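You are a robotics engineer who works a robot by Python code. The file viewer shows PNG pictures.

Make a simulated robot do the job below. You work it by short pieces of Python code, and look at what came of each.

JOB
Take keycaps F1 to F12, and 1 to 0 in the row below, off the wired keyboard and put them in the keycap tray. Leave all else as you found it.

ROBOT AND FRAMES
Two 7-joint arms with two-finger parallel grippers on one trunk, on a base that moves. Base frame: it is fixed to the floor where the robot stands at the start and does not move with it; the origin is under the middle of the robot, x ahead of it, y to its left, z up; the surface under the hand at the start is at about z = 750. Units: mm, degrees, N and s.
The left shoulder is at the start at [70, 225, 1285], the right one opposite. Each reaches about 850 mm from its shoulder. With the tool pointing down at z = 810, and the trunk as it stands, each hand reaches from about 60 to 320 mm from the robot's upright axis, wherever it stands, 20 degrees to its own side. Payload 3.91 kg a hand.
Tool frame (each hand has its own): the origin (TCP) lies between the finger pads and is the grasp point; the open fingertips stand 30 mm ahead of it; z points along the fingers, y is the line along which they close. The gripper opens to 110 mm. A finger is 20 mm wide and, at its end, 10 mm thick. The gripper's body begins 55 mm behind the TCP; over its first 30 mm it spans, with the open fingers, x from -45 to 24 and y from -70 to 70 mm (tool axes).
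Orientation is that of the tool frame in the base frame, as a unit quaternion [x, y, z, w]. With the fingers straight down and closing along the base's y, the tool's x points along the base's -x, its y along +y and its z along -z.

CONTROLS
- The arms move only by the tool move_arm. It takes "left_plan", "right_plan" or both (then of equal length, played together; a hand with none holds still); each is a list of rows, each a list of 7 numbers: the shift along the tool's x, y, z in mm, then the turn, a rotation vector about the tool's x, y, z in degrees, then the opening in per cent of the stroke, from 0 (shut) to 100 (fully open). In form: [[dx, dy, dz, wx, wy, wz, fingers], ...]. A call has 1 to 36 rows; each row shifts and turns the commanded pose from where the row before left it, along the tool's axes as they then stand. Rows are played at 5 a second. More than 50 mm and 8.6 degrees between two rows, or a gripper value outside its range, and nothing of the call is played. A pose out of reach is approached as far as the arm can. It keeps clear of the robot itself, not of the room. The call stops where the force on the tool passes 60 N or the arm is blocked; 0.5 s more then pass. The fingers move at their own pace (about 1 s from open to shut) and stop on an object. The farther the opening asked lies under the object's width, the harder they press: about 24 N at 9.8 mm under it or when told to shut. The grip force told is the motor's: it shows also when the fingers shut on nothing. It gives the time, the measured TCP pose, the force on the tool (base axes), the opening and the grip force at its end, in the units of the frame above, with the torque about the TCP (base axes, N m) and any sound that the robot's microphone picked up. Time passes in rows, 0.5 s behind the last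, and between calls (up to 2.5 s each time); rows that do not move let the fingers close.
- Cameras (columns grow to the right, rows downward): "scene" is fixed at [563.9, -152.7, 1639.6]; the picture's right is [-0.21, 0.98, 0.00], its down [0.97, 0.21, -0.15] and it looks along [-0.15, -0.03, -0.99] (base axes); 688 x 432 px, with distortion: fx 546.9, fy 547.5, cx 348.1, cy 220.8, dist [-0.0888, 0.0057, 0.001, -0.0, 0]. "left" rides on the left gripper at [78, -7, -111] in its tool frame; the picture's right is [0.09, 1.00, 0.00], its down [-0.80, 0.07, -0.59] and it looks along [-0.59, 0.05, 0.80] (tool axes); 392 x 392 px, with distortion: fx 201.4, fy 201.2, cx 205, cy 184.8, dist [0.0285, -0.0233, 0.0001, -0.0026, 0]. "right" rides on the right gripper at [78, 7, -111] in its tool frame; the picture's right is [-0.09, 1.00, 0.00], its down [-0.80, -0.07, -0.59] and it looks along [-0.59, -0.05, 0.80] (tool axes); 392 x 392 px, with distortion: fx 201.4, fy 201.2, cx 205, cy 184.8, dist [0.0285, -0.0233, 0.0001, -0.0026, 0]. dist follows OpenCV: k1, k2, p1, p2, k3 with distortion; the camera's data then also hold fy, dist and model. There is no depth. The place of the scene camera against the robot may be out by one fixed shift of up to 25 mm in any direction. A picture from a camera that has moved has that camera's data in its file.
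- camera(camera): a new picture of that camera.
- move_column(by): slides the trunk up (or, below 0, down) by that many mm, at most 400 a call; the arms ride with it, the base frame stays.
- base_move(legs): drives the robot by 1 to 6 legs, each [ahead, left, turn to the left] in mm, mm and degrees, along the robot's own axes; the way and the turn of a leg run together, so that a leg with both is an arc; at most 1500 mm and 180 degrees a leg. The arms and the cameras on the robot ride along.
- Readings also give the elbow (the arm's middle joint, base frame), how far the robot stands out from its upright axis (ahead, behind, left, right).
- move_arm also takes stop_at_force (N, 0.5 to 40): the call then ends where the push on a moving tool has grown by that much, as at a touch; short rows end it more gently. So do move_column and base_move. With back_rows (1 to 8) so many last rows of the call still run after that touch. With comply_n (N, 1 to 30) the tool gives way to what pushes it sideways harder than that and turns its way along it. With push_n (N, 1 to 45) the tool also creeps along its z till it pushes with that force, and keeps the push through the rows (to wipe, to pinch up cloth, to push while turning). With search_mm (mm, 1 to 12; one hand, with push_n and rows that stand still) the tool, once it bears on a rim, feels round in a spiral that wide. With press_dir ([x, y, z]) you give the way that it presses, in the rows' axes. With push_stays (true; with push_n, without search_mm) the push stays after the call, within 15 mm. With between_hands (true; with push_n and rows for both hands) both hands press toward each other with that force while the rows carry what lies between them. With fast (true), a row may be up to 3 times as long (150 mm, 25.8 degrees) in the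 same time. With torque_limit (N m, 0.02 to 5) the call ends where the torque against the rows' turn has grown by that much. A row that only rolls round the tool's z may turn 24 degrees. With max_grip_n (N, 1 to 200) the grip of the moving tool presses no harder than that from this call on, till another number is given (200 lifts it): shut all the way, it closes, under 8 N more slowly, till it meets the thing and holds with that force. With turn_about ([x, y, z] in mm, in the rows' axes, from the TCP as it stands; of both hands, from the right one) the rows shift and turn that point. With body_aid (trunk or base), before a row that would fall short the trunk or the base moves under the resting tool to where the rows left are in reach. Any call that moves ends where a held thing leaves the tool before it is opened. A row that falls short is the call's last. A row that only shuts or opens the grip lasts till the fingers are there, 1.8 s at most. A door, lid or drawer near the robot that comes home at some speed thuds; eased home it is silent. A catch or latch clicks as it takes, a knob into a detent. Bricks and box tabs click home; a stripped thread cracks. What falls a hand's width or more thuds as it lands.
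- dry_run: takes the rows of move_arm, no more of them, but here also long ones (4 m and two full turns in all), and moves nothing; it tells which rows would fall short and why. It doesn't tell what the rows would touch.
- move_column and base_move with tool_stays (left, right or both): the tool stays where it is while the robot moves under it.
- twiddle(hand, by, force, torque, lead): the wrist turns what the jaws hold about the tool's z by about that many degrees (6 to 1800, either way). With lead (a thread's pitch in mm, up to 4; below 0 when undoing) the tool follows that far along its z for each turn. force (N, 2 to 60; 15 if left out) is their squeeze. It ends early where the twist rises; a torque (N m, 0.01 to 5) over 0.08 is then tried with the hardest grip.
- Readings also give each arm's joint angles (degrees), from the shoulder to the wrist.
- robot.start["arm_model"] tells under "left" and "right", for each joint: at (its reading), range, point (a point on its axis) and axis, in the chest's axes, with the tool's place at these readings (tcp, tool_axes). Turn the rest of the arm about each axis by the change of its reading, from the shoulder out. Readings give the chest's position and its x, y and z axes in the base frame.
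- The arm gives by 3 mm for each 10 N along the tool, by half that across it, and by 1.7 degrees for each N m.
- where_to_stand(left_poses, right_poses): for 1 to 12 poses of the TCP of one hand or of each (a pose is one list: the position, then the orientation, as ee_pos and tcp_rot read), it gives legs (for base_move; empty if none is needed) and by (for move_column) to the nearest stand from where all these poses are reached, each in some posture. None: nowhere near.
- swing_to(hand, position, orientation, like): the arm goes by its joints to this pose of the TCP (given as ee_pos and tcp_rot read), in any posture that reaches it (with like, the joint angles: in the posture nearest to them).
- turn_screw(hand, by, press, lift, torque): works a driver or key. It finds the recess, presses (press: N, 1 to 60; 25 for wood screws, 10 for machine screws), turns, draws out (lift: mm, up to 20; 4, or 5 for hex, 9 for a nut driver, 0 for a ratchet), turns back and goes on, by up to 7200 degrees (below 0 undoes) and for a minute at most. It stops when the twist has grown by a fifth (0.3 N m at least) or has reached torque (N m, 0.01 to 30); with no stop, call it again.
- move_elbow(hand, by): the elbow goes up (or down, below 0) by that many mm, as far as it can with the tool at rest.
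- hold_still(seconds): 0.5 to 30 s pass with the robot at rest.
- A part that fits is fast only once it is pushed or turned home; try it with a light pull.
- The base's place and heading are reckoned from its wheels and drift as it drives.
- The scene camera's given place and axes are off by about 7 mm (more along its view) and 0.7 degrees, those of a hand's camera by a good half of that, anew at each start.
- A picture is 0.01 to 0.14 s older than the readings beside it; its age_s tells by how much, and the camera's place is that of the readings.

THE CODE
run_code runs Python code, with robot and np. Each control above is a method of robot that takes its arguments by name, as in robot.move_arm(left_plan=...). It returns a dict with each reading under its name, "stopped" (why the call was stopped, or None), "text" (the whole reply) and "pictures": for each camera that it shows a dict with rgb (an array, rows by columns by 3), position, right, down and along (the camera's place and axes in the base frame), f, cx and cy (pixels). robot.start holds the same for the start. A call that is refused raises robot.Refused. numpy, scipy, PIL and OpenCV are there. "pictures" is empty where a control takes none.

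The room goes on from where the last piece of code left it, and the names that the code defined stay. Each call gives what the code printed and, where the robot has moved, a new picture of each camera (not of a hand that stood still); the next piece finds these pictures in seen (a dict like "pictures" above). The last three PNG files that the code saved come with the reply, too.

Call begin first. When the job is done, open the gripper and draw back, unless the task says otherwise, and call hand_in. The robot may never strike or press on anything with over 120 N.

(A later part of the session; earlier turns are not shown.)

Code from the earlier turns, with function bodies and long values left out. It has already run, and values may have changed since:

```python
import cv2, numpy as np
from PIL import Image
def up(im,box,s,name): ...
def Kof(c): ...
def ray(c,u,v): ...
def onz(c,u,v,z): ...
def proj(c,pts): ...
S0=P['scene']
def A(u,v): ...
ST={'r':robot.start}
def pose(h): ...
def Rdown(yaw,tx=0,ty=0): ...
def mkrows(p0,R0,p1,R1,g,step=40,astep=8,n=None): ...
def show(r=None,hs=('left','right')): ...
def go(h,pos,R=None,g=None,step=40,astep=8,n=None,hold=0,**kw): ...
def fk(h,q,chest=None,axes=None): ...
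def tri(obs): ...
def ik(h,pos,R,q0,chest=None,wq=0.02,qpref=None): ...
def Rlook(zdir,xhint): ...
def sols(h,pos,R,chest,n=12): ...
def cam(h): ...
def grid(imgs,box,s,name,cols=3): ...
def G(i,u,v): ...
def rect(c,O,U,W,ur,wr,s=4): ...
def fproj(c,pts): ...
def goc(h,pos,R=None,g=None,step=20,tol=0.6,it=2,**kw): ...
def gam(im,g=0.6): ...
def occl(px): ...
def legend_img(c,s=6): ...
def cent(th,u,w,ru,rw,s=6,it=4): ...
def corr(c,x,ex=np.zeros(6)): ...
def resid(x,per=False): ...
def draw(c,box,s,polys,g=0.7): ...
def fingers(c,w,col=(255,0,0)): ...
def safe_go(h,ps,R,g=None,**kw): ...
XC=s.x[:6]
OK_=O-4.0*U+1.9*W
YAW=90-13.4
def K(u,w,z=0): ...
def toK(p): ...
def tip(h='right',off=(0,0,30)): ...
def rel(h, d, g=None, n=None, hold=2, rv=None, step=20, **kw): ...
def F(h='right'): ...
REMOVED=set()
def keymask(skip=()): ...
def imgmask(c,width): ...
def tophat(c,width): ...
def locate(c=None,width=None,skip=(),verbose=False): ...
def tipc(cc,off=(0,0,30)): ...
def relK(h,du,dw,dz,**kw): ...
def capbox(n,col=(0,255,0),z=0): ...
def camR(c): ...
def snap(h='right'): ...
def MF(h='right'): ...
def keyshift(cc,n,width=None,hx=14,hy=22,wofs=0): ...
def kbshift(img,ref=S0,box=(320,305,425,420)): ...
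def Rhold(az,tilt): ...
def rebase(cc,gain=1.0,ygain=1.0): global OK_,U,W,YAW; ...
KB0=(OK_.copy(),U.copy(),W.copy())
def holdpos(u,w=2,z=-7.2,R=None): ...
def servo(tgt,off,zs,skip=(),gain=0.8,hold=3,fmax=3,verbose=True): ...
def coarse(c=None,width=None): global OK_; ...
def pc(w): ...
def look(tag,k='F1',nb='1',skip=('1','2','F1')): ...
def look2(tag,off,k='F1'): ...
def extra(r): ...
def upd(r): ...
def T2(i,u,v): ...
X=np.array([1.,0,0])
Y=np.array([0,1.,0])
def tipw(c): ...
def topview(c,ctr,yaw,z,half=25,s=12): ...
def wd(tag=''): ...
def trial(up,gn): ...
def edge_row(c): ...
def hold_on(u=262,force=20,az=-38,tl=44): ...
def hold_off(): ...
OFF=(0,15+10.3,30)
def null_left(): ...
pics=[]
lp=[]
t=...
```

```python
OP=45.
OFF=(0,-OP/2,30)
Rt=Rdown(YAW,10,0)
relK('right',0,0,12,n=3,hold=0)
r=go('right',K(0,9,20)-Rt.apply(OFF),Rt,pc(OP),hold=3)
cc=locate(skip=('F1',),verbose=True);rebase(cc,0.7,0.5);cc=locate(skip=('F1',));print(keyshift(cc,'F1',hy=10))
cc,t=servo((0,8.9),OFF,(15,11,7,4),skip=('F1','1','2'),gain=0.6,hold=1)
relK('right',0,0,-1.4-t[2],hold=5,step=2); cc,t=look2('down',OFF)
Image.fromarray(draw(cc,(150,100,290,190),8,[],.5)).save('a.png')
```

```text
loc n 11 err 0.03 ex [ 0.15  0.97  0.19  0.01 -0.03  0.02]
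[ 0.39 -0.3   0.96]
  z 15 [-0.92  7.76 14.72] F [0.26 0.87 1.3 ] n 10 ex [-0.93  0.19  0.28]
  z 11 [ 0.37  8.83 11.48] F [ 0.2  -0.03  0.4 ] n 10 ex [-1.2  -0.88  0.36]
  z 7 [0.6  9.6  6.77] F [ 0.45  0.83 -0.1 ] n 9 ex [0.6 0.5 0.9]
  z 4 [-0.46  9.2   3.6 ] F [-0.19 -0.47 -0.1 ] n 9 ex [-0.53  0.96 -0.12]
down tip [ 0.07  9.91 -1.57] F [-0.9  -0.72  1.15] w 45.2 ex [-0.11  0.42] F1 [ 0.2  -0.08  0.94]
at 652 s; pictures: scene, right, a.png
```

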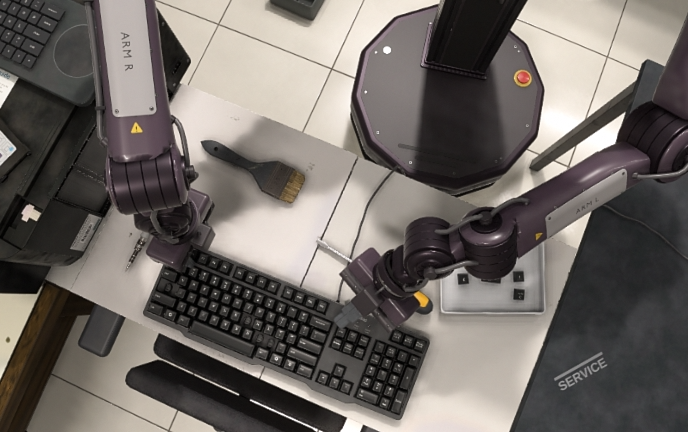

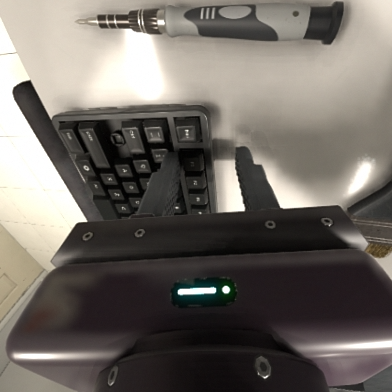

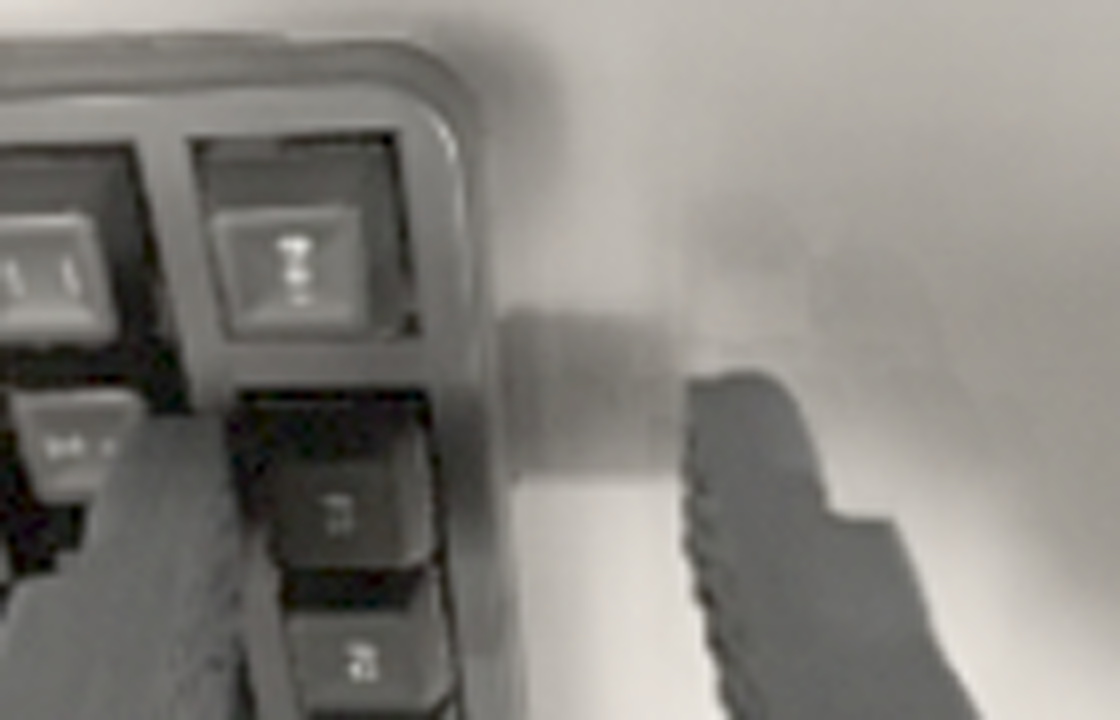

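```python
relK('right',-2,0,0,hold=2)
pics=[]
for op in (38,31,24,17,10,4):
    r=relK('right',0,0,0,g=pc(op),hold=3,max_grip_n=6)
    cc,t=look2(op,(0,-r['right_gripper_width']/2,30)); pics.append(cc); print('     gf',r['right_grasp_force'])
    if np.linalg.norm(MF())>6: break
grid([gam(c['rgb'],.5) for c in pics],(165,115,265,190),5,'a.png',3)
```

```text
>> ['heard: click']
   >> ['heard: click, click']
38 tip [-2.35  4.25 -1.44] F [0.12 0.64 0.36] w 38.3 ex [-3.41  0.21] F1 [-1.02 -2.58  0.42]
     gf 1.2
31 tip [-2.21  3.31 -0.57] F [0.25 3.09 2.21] w 32.0 ex [-1.61  0.52] F1 [-1.67 -2.58  0.31]
     gf 2.2
24 tip [-2.02  3.01 -0.63] F [0.23 4.03 2.86] w 25.6 ex [-0.4  -1.37] F1 [-1.55 -2.58  0.34]
     gf 1.8
17 tip [-2.08  3.54 -1.53] F [0.34 4.67 3.36] w 17.9 ex [ 3.83 -1.26] F1 [-1.64 -2.58  0.48]
     gf 2.5
few features 0
Traceback (most recent call last):
  File "code72", line 6, in <module>
    cc,t=look2(op,(0,-r['right_gripper_width']/2,30)); pics.append(cc); print('     gf',r['right_grasp_force'])
         ~~~~~^^^^^^^^^^^^^^^^^^^^^^^^^^^^^^^^^^^^^^^
  File "code45", line 11, in look2
    print(tag,'tip',t,'F',MF(),'w',r['right_gripper_width'],'ex',cc['ex'][:2],k,keyshift(cc,k,hy=10))
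                                                                 ~~^^^^^^
KeyError: 'ex'
at 662 s; pictures: scene, right
```

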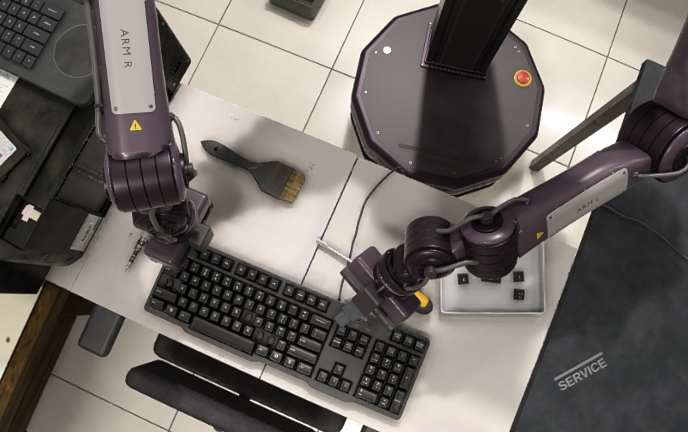

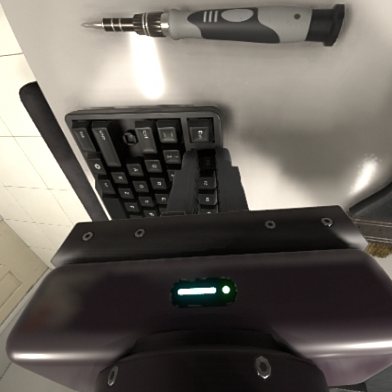

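```python
c=snap(); print(ST['r']['right_gripper_width'],MF())
grid([gam(x['rgb'],.5) for x in pics+[c]],(165,115,265,190),5,'a.png',3)
```

```text
14.0 [0.03 4.99 3.81]
at 662 s; pictures: a.png
```

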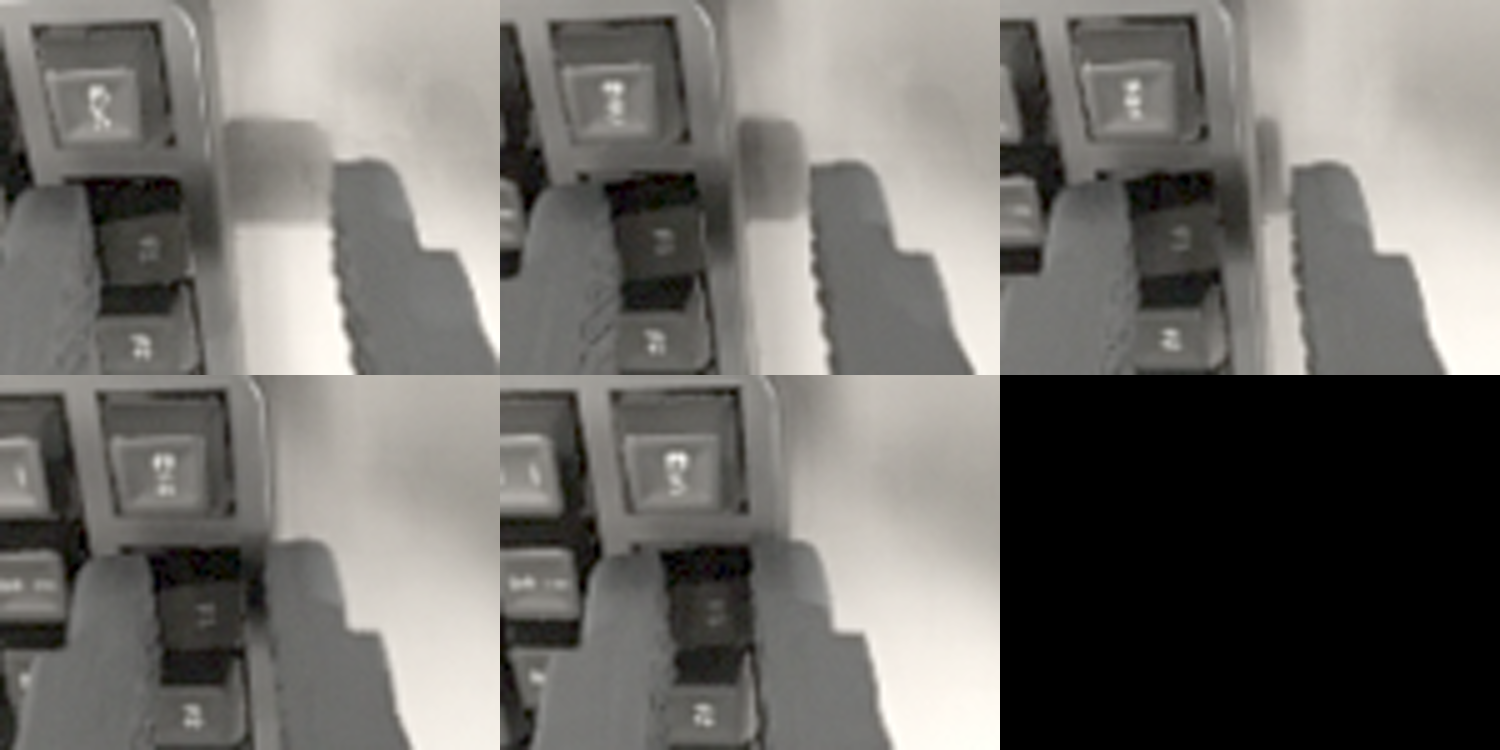

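```python
relK('right',0,0,0,g=pc(25),hold=2,max_grip_n=200)
relK('right',0,0,22,n=5,hold=1)
print(coarse())
cc=locate(verbose=True,skip=('F1',)); rebase(cc); cc=locate(verbose=True,skip=('F1',)); print(OK_-KB0[0],YAW,keyshift(cc,'F1',hy=10),MF('left'),tip('left',(10,0,30)))
Image.fromarray(draw(cc,(60,90,280,220),6,[capbox('F1'),capbox('Esc'),capbox('1'),capbox('F2')],.5)).save('a.png')
```

```text
>> ['heard: click']
[ 0.25 -6.75]
loc n 10 err 0.05 ex [ 0.22 -0.9  -0.23  0.    0.04  0.94]
loc n 10 err 0.04 ex [-0.   -0.   -0.24  0.    0.03  0.  ]
[11.75 -1.64  0.  ] 79.04694429079291 [0.42 0.67 0.96] [ 2.01 -5.38 18.8 ] [262.53   2.46  -7.69]
at 665 s; pictures: scene, right, a.png
```

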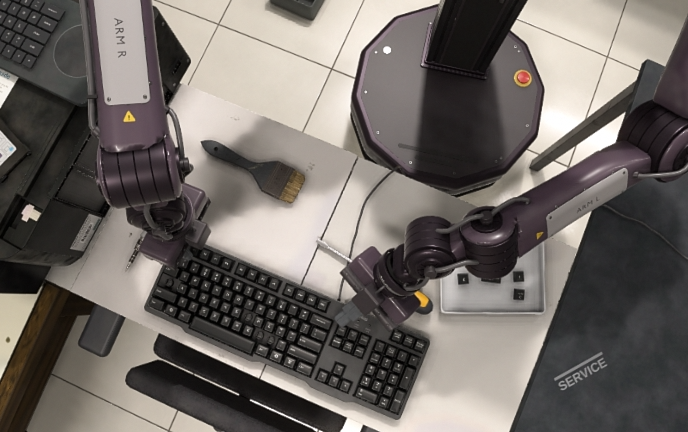

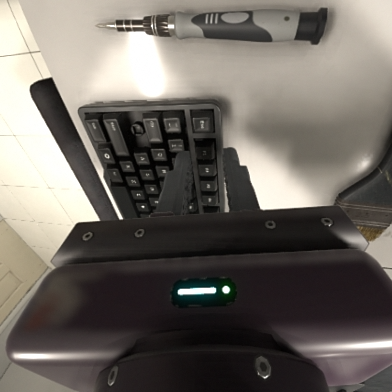

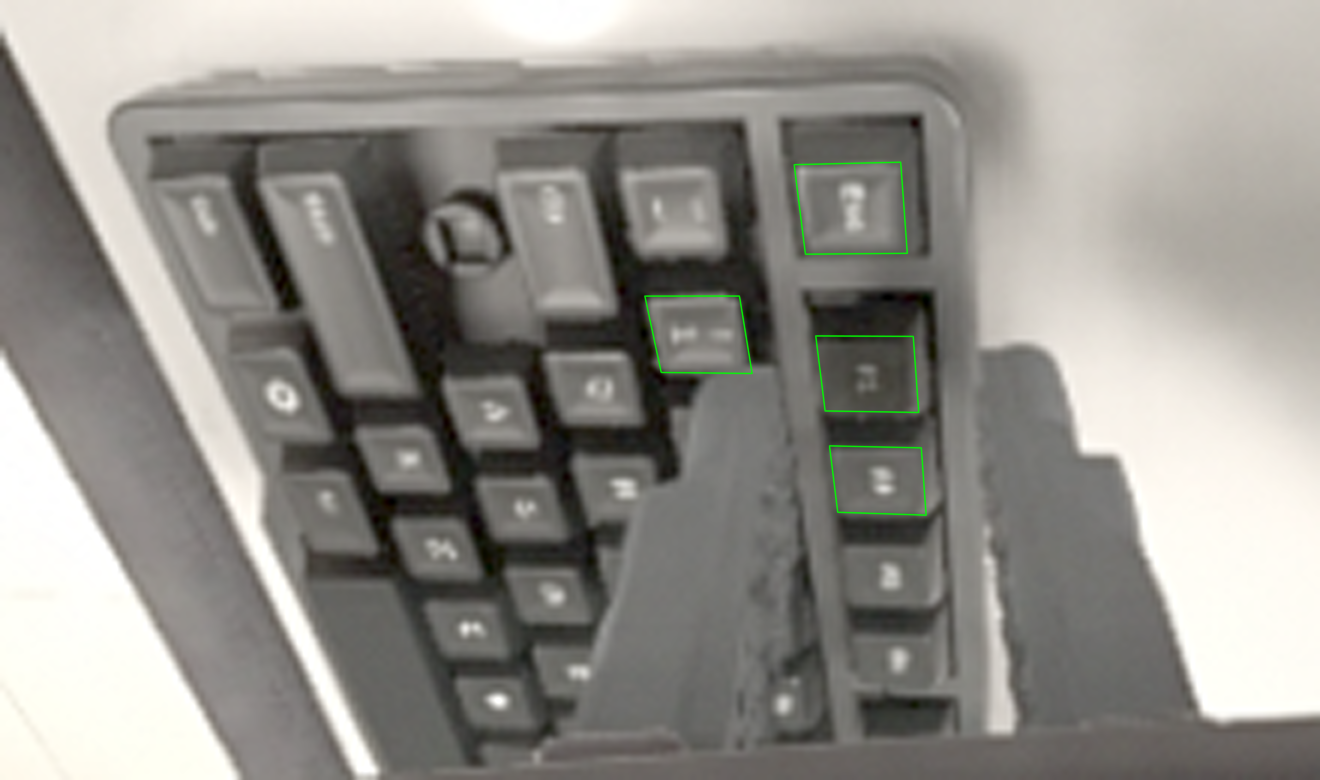

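```python
null_left()
def loc(skip=()):
    cc=locate(skip=skip)
    if 'ex' not in cc or cc['n']<4:
        print('coarse',coarse()); cc=locate(skip=skip); rebase(cc,1,0.5); cc=locate(skip=skip)
    return cc
def roll(off,w0,skip,wend=-14,nstar=3.2,step=1.3,maxn=40,verbose=True,log=None):
    cc=loc(skip);t=tipc(cc,off); PV=np.array([w0-9.5,-6.9]); engaged=False; lost=0; sounds=[]
    for i in range(maxn):
        f=MF(); pv=t[1:]-PV; e=pv/np.linalg.norm(pv); tg=np.array([-e[1],e[0]]); n=f[1:]@e
        if t[1]-w0<=wend: break
        if n>1.5 and t[1]-w0<7: engaged=True
        if not engaged: d=np.array([-0.9,0.12])
        else:
            st=min(step,max(0.5,t[1]-w0-wend+0.2))
            d=st*tg+np.clip(0.3*(n-nstar),-0.6,0.8)*e
        r=relK('right',0,d[0],d[1],hold=2); sounds+=extra(r)
        cc=loc(skip);t=tipc(cc,off)
        if log is not None: log.append(cc)
        if verbose: print(i,(t-[0,w0,0]),MF(),round(float(np.linalg.norm(t[1:]-PV)),1),cc['ex'][:2])
        if np.linalg.norm(MF())>10: print('too much force'); break
        lost=lost+1 if engaged and np.linalg.norm(MF())<0.8 else 0
        if lost>=3: print('lost contact'); break
    return cc,t,sounds
OP=14.;OFF=(0,OP/2+10.3,30);Rt=Rdown(YAW,10,0)
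r=go('right',K(-2,9,18)-Rt.apply(OFF),Rt,pc(OP),hold=3)
sk=('F1','1','2')
cc,t=servo((-2,9.0),OFF,(14,10,7,4),skip=sk,gain=0.6,hold=1)
relK('right',0,0,-0.9-t[2],hold=4,step=2); cc,t=look2('down',OFF)
log=[]
cc,t,snd=roll(OFF,0,sk,log=log)
grid([gam(c['rgb'],.5) for c in log[-12:]],(190,110,280,190),4,'a.png',4)
```

```text
left [-0.28 -1.57 16.39]
  z 14 [-1.91  8.44 14.02] F [-0.51 -0.51 -0.1 ] n 6 ex [0.14 0.68 0.08]
  z 10 [-2.01  9.42  9.49] F [ 0.29 -0.06 -1.1 ] n 6 ex [-0.24  0.06 -0.52]
  z 7 [-2.68  8.98  6.86] F [ 0.32 -0.47 -0.6 ] n 6 ex [0.04 0.97 0.16]
  z 4 [-1.28 10.31  3.7 ] F [ 0.57  0.3  -0.4 ] n 6 ex [-0.05  0.75 -0.1 ]
down tip [-2.02 10.35 -0.14] F [-0.76  0.19  0.84] w 14.6 ex [-0.64  1.31] F1 [0.64 0.61 0.93]
0 [-1.75  9.74 -0.85] [-0.09 -0.13  0.98] 20.2 [-0.    0.96]
1 [-2.1   8.96 -0.87] [0.3  0.34 1.11] 19.4 [0.04 0.9 ]
2 [-1.49  6.98 -1.38] [-0.29 -0.03 -0.11] 17.4 [-0.    0.59]
3 [-2.83  6.31  0.53] [-0.32 -0.    0.08] 17.5 [-0.46  1.63]
4 [-2.68  5.57  0.43] [-0.01  0.55  0.24] 16.8 [-0.4   0.74]
5 [-2.84  4.19  1.22] [-0.08  0.9   0.06] 15.9 [-1.31  0.38]
6 [-2.9   3.74  0.87] [0.09 1.14 0.95] 15.4 [-1.26  0.32]
7 [-2.24  2.95  0.98] [-0.23  2.13  2.06] 14.7 [0.18 0.46]
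8 [-2.26  2.02  2.55] [0.45 1.75 2.15] 14.9 [-0.16  0.75]
9 [-2.57  0.63  4.2 ] [0.6  1.56 1.93] 15.0 [-0.    1.11]
10 [-2.59  0.58  4.27] [-0.25  2.    2.76] 15.0 [-0.06  1.1 ]
11 [-2.48 -1.11  5.47] [-0.37  2.46  3.91] 14.9 [-0.86  0.42]
12 [-2.51 -2.61  6.43] [-0.56  2.07  3.85] 15.0 [0.68 0.27]
13 [-2.48 -3.99  7.37] [0.66 1.47 2.82] 15.3 [-0.59  0.32]
14 [-2.41 -4.66  7.62] [0.2  1.12 2.28] 15.3 [-0.22  0.7 ]
15 [-2.42 -6.33  8.03] [1.05 0.81 2.8 ] 15.3 [0.05 0.51]
16 [-2.55 -6.73  8.19] [1.48 0.51 3.3 ] 15.3 [0.25 0.34]
17 [-3.34 -8.41  8.43] [1.31 0.01 2.26] 15.4 [0.06 0.98]
18 [-3.07 -9.5   8.25] [-0.39  0.97  3.95] 15.2 [-0.11  1.42]
19 [ -3.09 -10.38   8.52] [-1.32  1.05  4.58] 15.4 [-0.62  0.92]
20 [ -3.08 -12.25   9.1 ] [-1.31  1.02  5.32] 16.2 [-0.58  0.68]
21 [ -3.13 -13.74   9.4 ] [-1.86  0.74  5.69] 16.8 [0.34 1.2 ]
22 [ -3.13 -14.59   9.72] [-1.98  0.24  3.58] 17.4 [0.07 1.01]
at 688 s; pictures: scene, right, a.png
```

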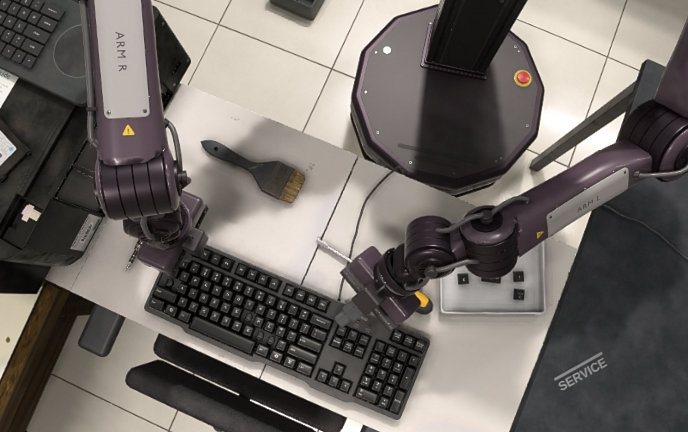

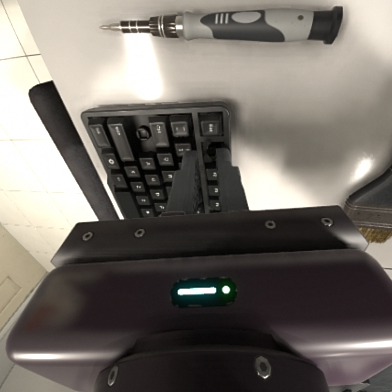

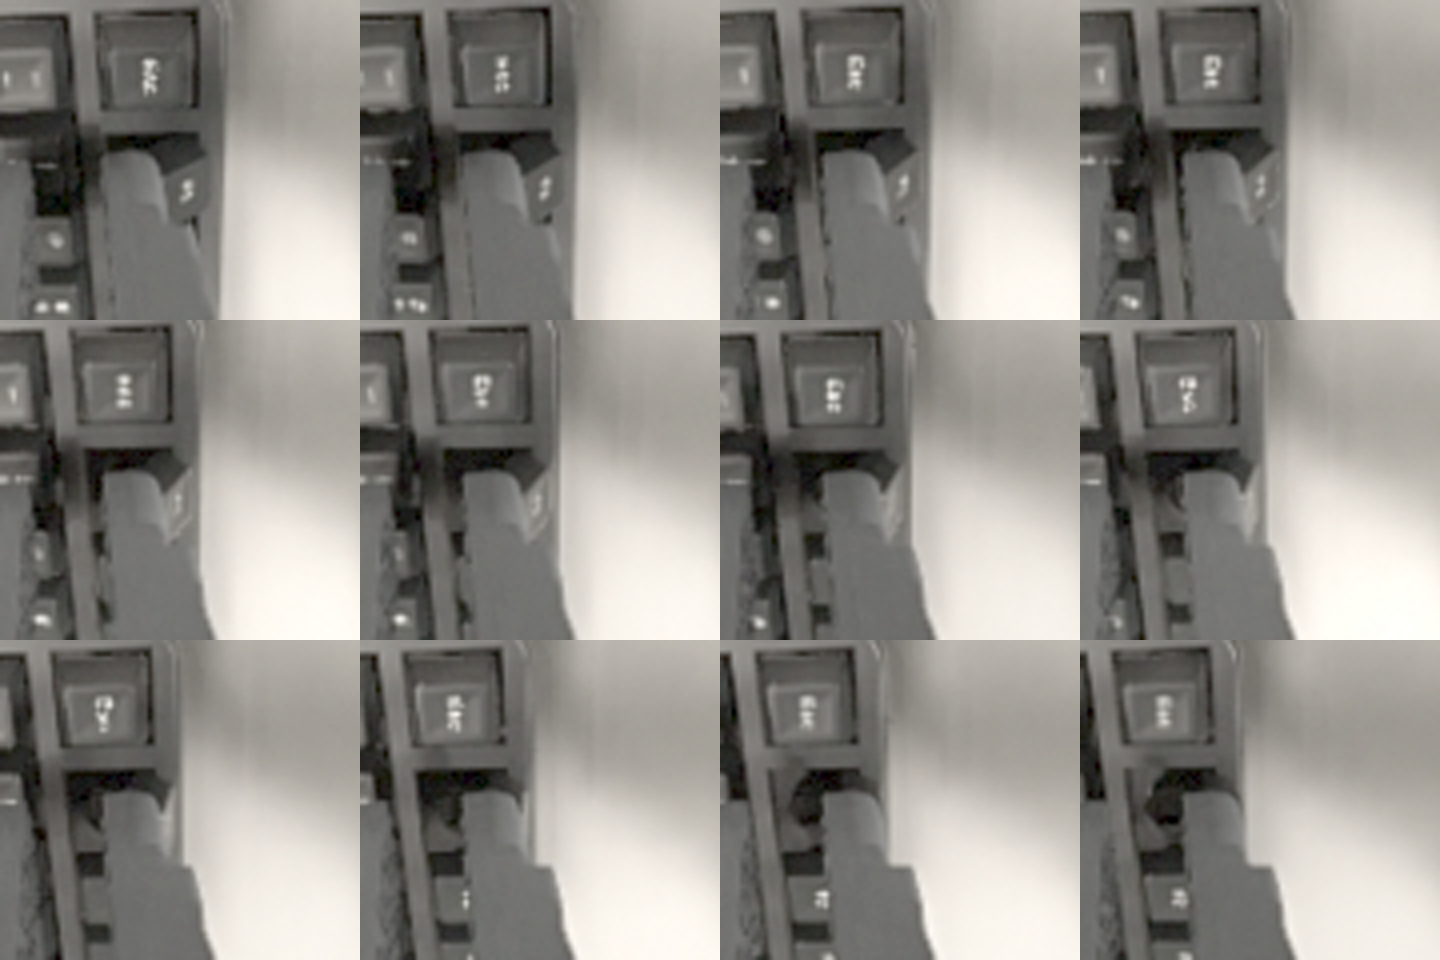

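```python
f=MF(); relK('right',0.3*f[0],0.3*f[1],0.3,hold=3); print(MF())
relK('right',0,0,4,n=8,hold=1); print(MF())
relK('right',0,0,12,n=3,hold=1)
Rv=Rdown(YAW)
r=go('right',K(-1,-10,22)-Rv.apply([0,0,30]),Rv,pc(24),hold=2)
cc=loc(('F1',));print(tipc(cc))
Image.fromarray(draw(cc,(150,90,270,190),8,[],.5)).save('a.png')
c=cam('left'); Image.fromarray(cv2.resize(gam(c['rgb'])[::-1,::-1][190:260,320:],None,fx=10,fy=10,interpolation=cv2.INTER_CUBIC)).save('b.png')
```

```text
[-1.87  0.28  3.27]
[-0.54  1.43 -0.1 ]
[-0.64 -9.33 22.89]
at 693 s; pictures: scene, right, a.png, b.png
```

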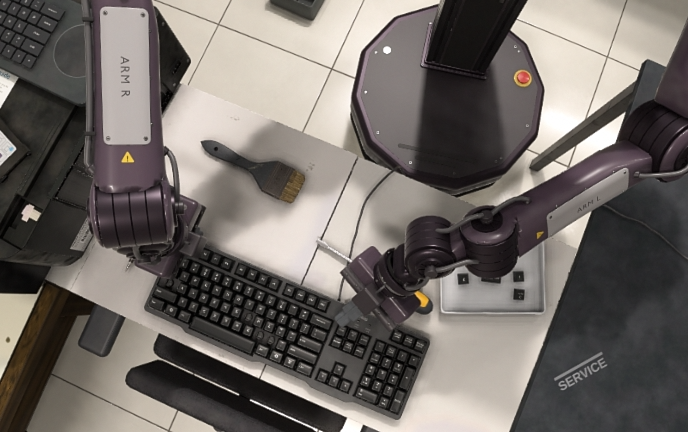

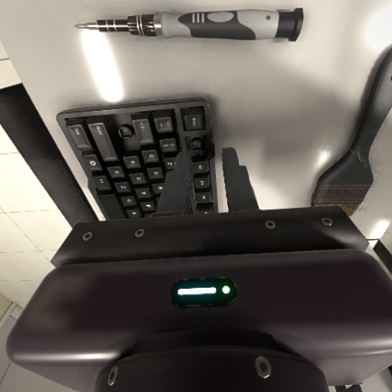

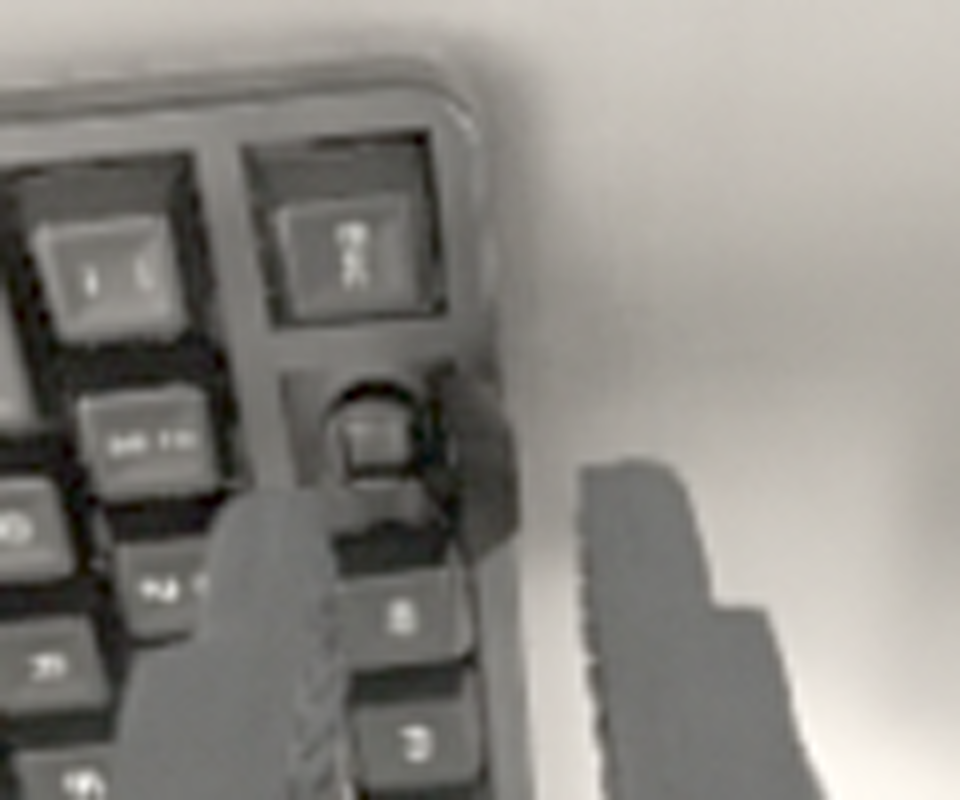

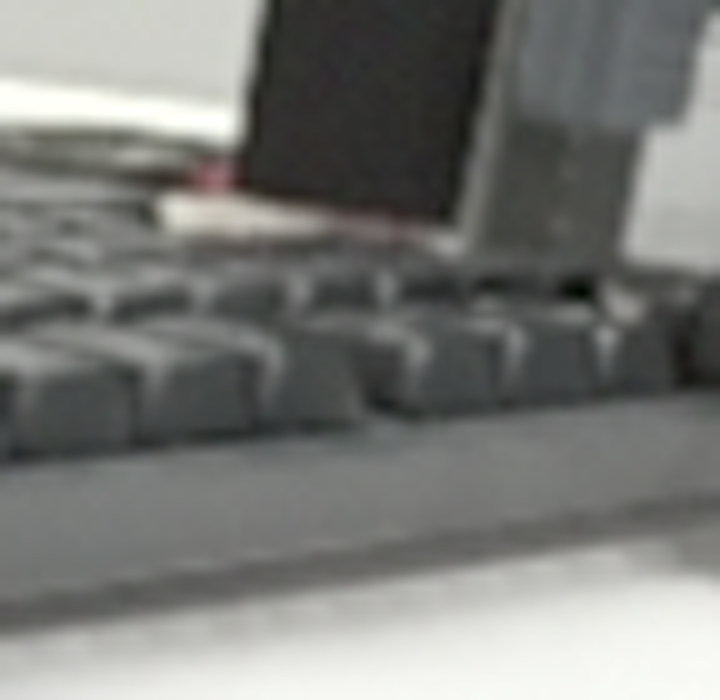

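```python
REMOVED.add('F1')
Rt=Rdown(YAW,10,0)
r=go('right',K(-1.5,-11,20)-Rt.apply([0,0,30]),Rt,pc(24),hold=1)
cc,t=servo((-1.5,-10.8),(0,0,30),(14,7,0),gain=0.7,hold=1)
c1=cc
r=relK('right',0,0,0,g=0,hold=5,max_grip_n=6); print(r['right_gripper_width'],r['right_grasp_force'],MF())
r=relK('right',0,0,0,hold=3); print(r['right_gripper_width'],r['right_grasp_force'],MF()); c2=snap()
r=relK('right',0,0,25,n=8,hold=3); print(r['right_gripper_width'],r['right_grasp_force'],MF()); c3=snap()
grid([gam(c['rgb'],.5) for c in (c1,c2,c3)],(165,110,255,190),6,'a.png',3)
```

```text
z 14 [ -2.17 -11.42  14.66] F [-0.49  0.1   0.1 ] n 10 ex [-0.51  1.24  0.16]
  z 7 [ -1.56 -10.26   6.62] F [-0.76 -0.26 -0.1 ] n 9 ex [0.3  1.5  0.05]
  z 0 [ -2.14 -10.49  -0.32] F [ 0.25  1.28 -0.3 ] n 9 ex [-0.11  0.41  0.38]
10.3 3.1 [0.05 0.19 0.12]
10.3 3.4 [ 0.11  0.18 -0.12]
10.3 3.6 [-0.09 -0.1  -0.13]
at 702 s; pictures: scene, right, a.png
```

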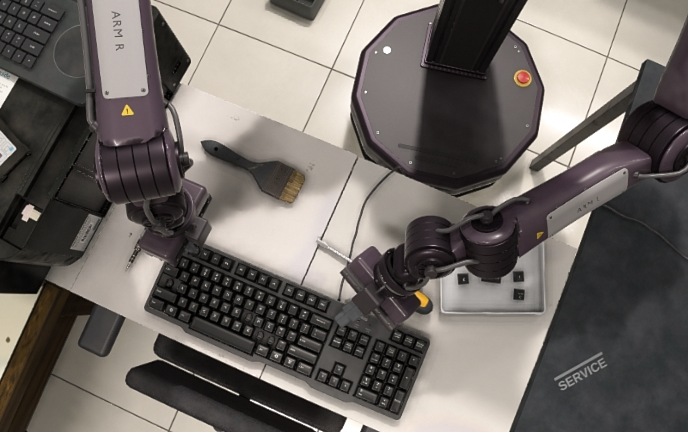

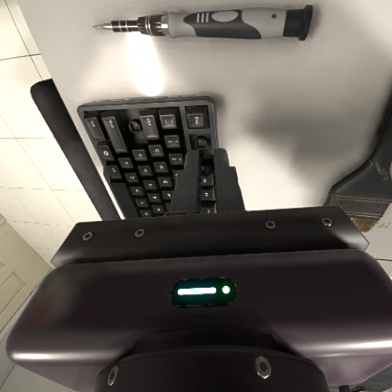

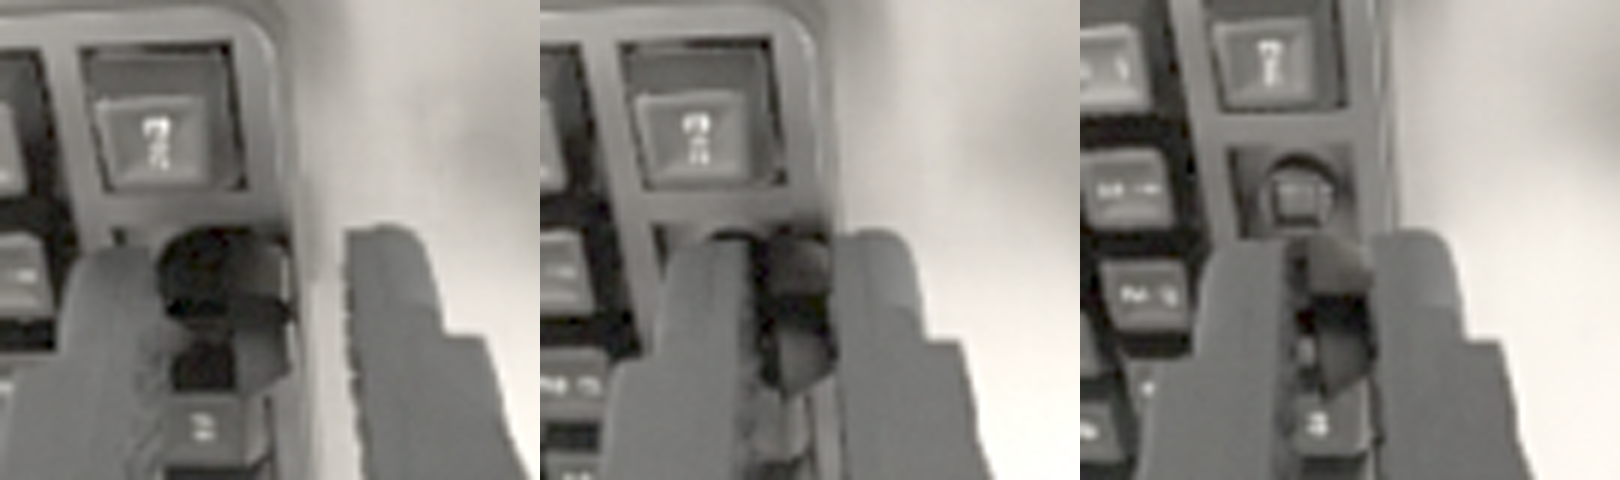

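```python
relK('right',0,0,40,n=3,hold=0)
hold_off()
r=go('right',[540,-110,865],Rdown(90,5),step=35,hold=0)
r=go('right',[515,75,850],Rdown(103),step=35,hold=2); show()
c=corr(snap(),XC)
Image.fromarray(np.hstack([rect(c,[0,0,z],Y,X,(-50,200),(400,620),3) for z in (754,771)])).save('a.png')
```

```text
t 714.0 stopped None chest [3.7, 1.6, 1141.5]
  left [543.2, 301.0, 927.5] [-0.077, 0.895, 0.037, 0.437] F [0.9, 0.2, 0.0] w 0.0 gf 19.5 J [10.2, 42.0, 0.2, 122.8, -62.8, -63.5, 95.0] E [130.4, 425.0, 927.9]
  right [514.6, 75.3, 848.6] [0.782, -0.623, 0.004, 0.002] F [-0.7, 0.2, -0.1] w 10.3 gf 3.3 J [99.7, -8.2, -112.0, 63.3, -73.3, 18.6, 59.5] E [361.2, -165.5, 1183.9]
at 714 s; pictures: scene, right, left, a.png
```

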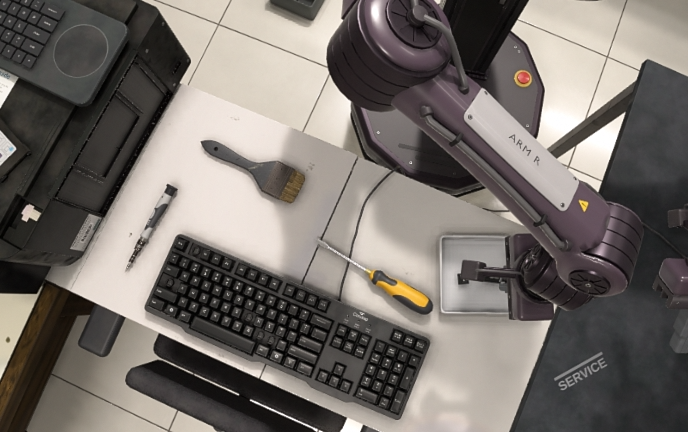

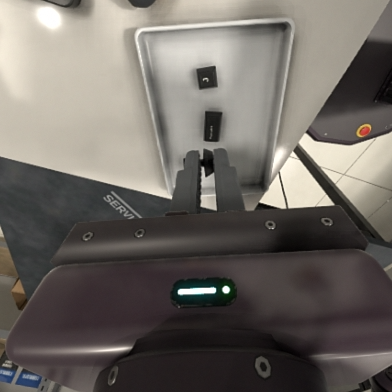

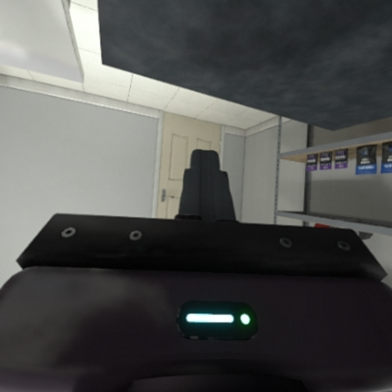

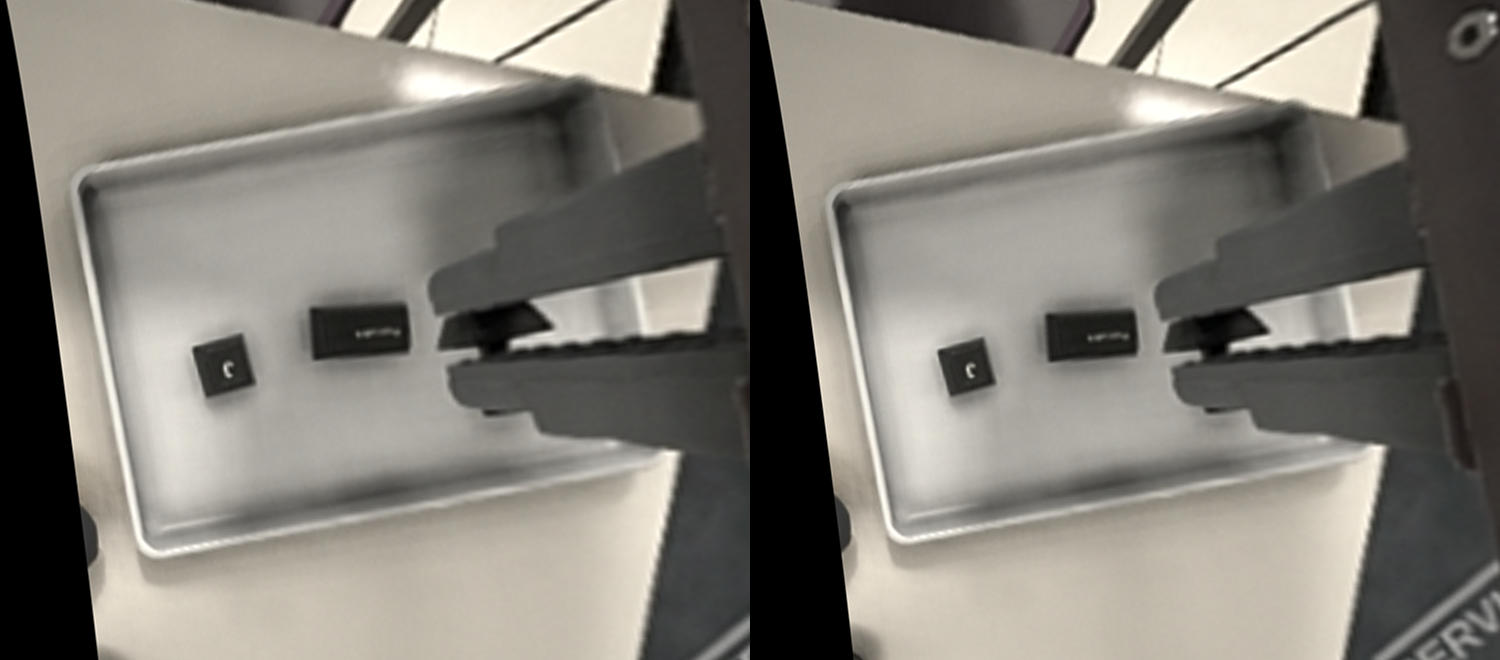

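```python
TR={'c':np.array([507.2,66.5,0]),'yaw':101.2}
def TP(a,b,z):
    t=np.radians(TR['yaw']); return TR['c']+a*np.array([np.cos(t),np.sin(t),0])+b*np.array([np.sin(t),-np.cos(t),0])+[0,0,z]
FLOOR=754.3
def place(a,b,zt):
    R=Rdown(TR['yaw'],6)
    go('right',TP(a,b,800)-R.apply([0,0,30]),R,step=30,hold=1)
    go('right',TP(a,b,zt+9)-R.apply([0,0,30]),R,step=10,hold=1)
    p,Rm=pose('right'); e=TP(a,b,zt)-(p+Rm.apply([0,0,30]))
    r=rel('right',e,step=2.5,hold=2); w0=r['right_gripper_width']; f=MF()
    r=rel('right',[0,0,0],g=pc(w0+5),hold=2,max_grip_n=200); c=snap()
    rel('right',[0,0,16],n=4,hold=0); r=rel('right',[0,0,35],n=2,hold=1)
    print('placed at',a,b,'w',w0,'F',f); return c
c1=place(-58,-33,FLOOR+9.0); c2=snap()
grid([gam(c['rgb'],.7) for c in (c1,c2)],(120,60,300,200),4,'a.png',2)
```

```text
placed at -58 -33 w 10.3 F [-0.15 -0.12  0.01]
at 722 s; pictures: scene, right, a.png
```

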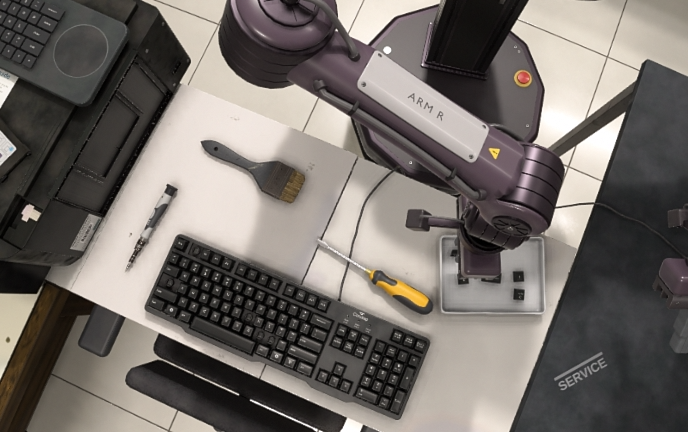

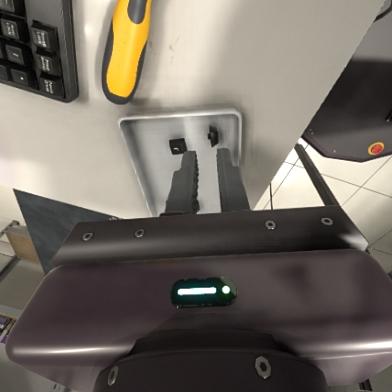

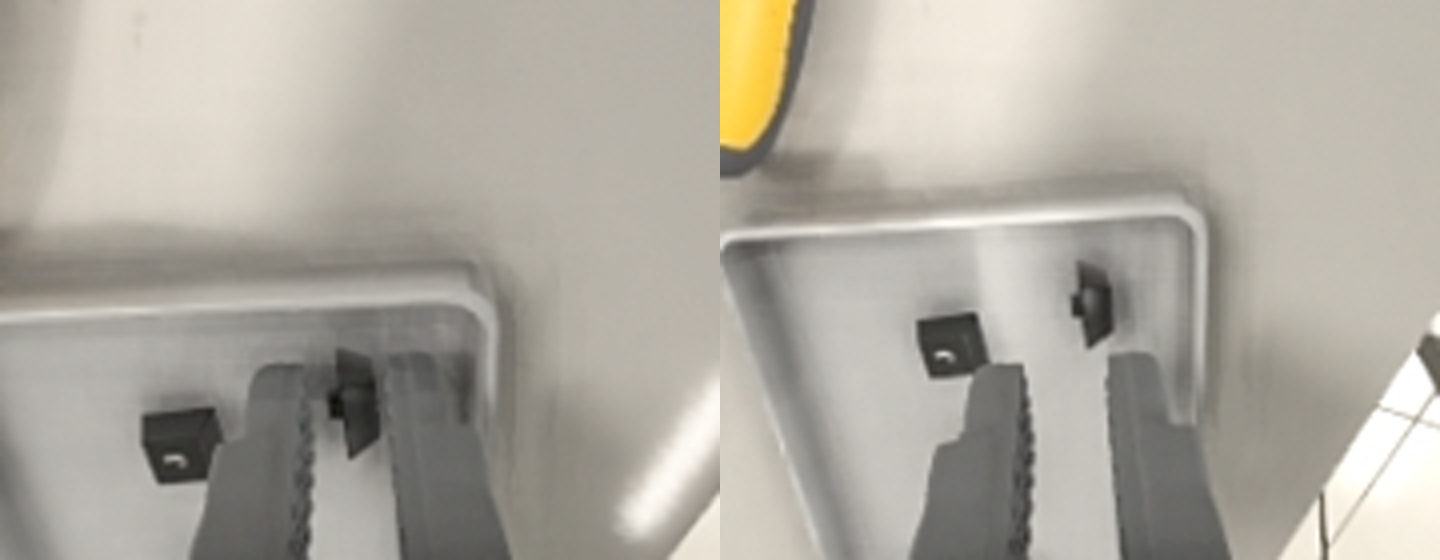

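```python
R=Rdown(103.5)
go('right',TP(0,36,800)-R.apply([0,0,30]),R,0,step=25,hold=2)
go('right',TP(0,36,772)-R.apply([0,0,30]),R,step=10,hold=1)
p,Rm=pose('right'); r=rel('right',TP(0,36,762)-(p+Rm.apply([0,0,30])),step=3,hold=2); print(MF())
bdir=TP(0,1,0)-TP(0,0,0); adir=TP(1,0,0)-TP(0,0,0)
r=rel('right',bdir*16,step=1.5,hold=2); print(MF())
c=corr(snap(),XC)
def trayview(c,name='a.png'):
    im=rect(c,[0,0,771],Y,X,(-50,200),(410,630),4).copy()
    for (x,y) in ((598,7),(480,-20),(443,140),(563,168)): cv2.drawMarker(im,(int((y+50)*4),int((x-410)*4)),(255,0,0),cv2.MARKER_CROSS,14,1)
    Image.fromarray(im).save(name)
trayview(c)
S1=cam('scene'); grid([S0['rgb'],S1['rgb']],(420,215,570,340),5,'b.png',2)
```

```text
[ 0.1   0.31 -0.04]
[-0.14 -0.04  0.05]
at 729 s; pictures: scene, right, a.png, b.png
```

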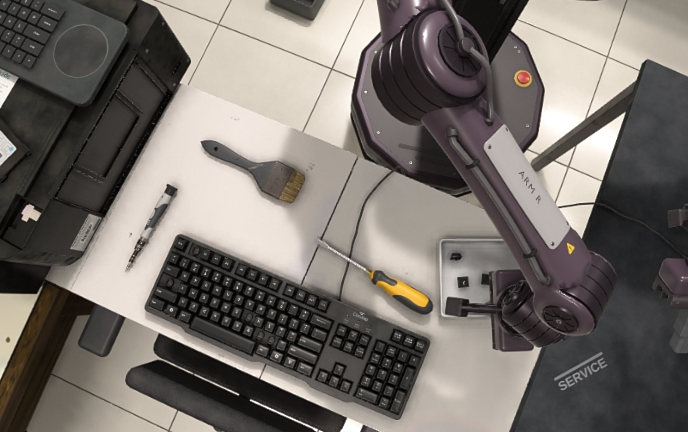

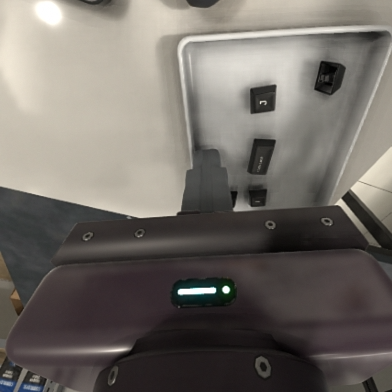

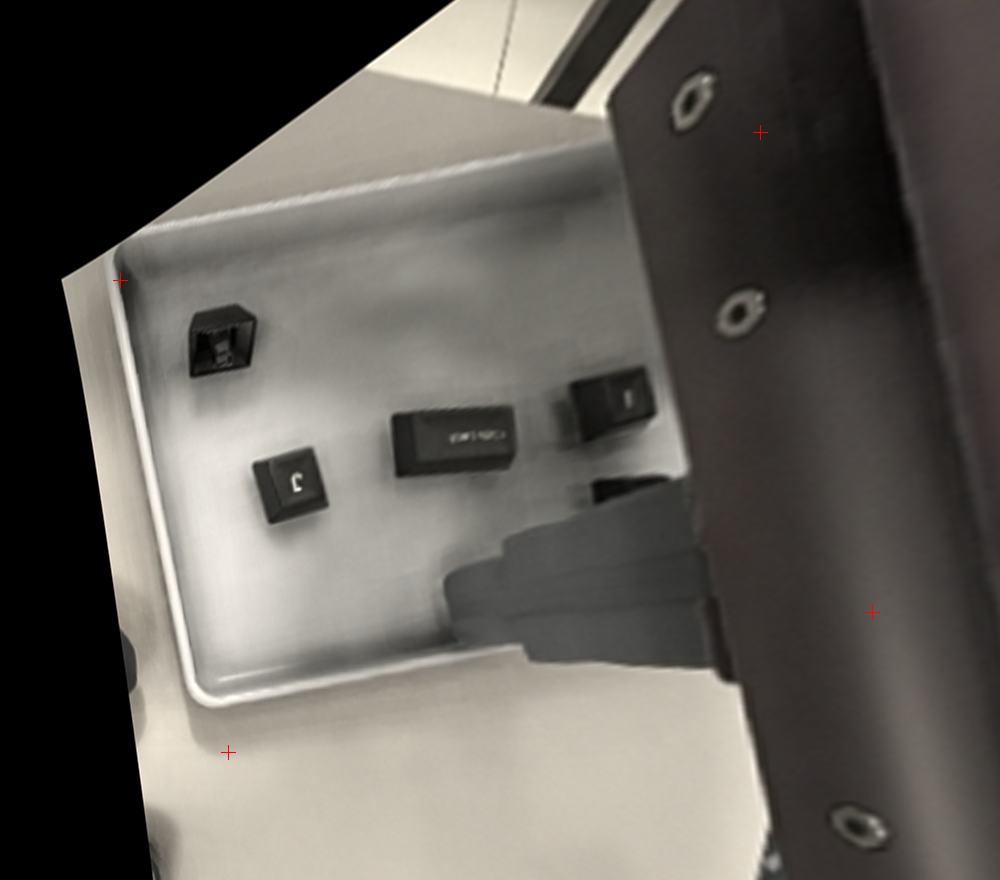

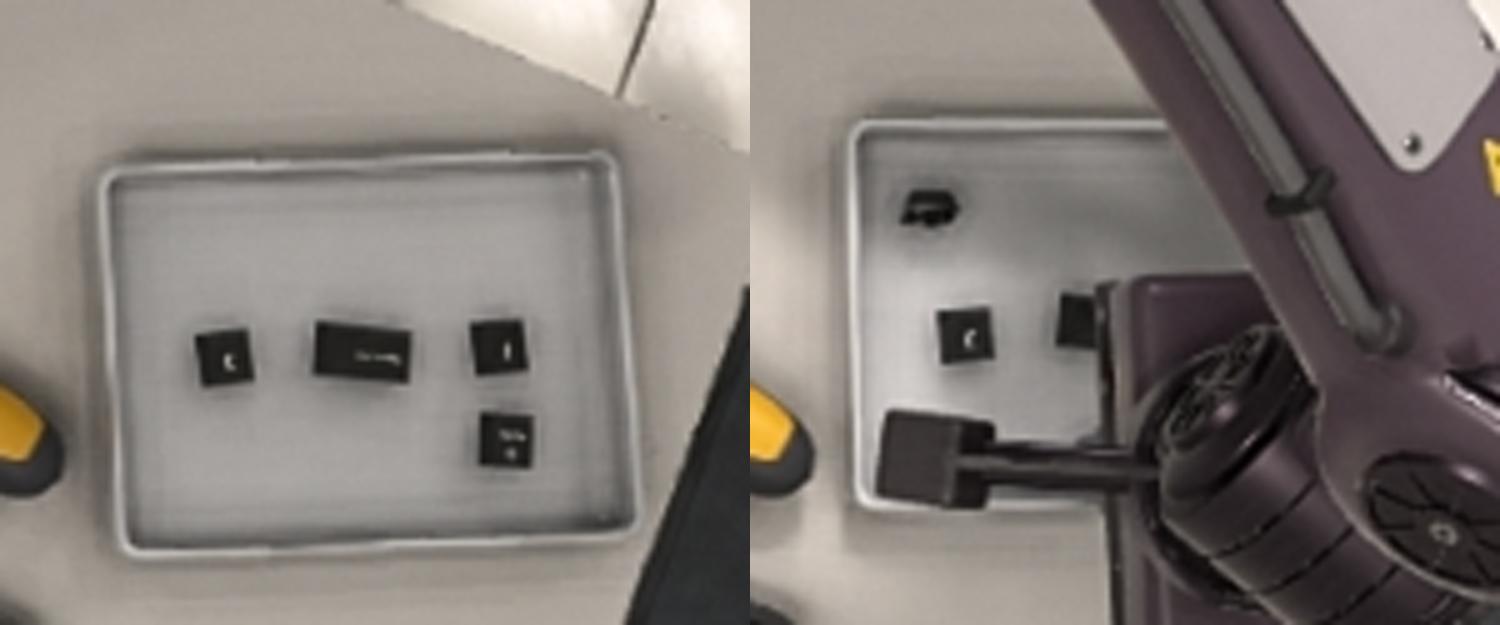

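```python
rel('right',-3*bdir,hold=0); rel('right',-8*adir,step=4,hold=0)
r=rel('right',bdir*13.5+adir*2.5,step=1.5,hold=2); print(MF())
rel('right',-4*bdir,step=2,hold=0); rel('right',[0,0,80],n=5,hold=0)
r=go('right',[520,80,850],Rdown(103),pc(14),step=30,hold=2)
c=corr(snap(),XC); trayview(c)
r=go('right',[545,-110,865],Rdown(90),step=35,hold=1)
S1=cam('scene'); grid([S0['rgb'],S1['rgb']],(420,215,570,340),5,'b.png',2)
```

```text
[-0.26  0.1  -0.08]
at 738 s; pictures: scene, right, a.png, b.png
```

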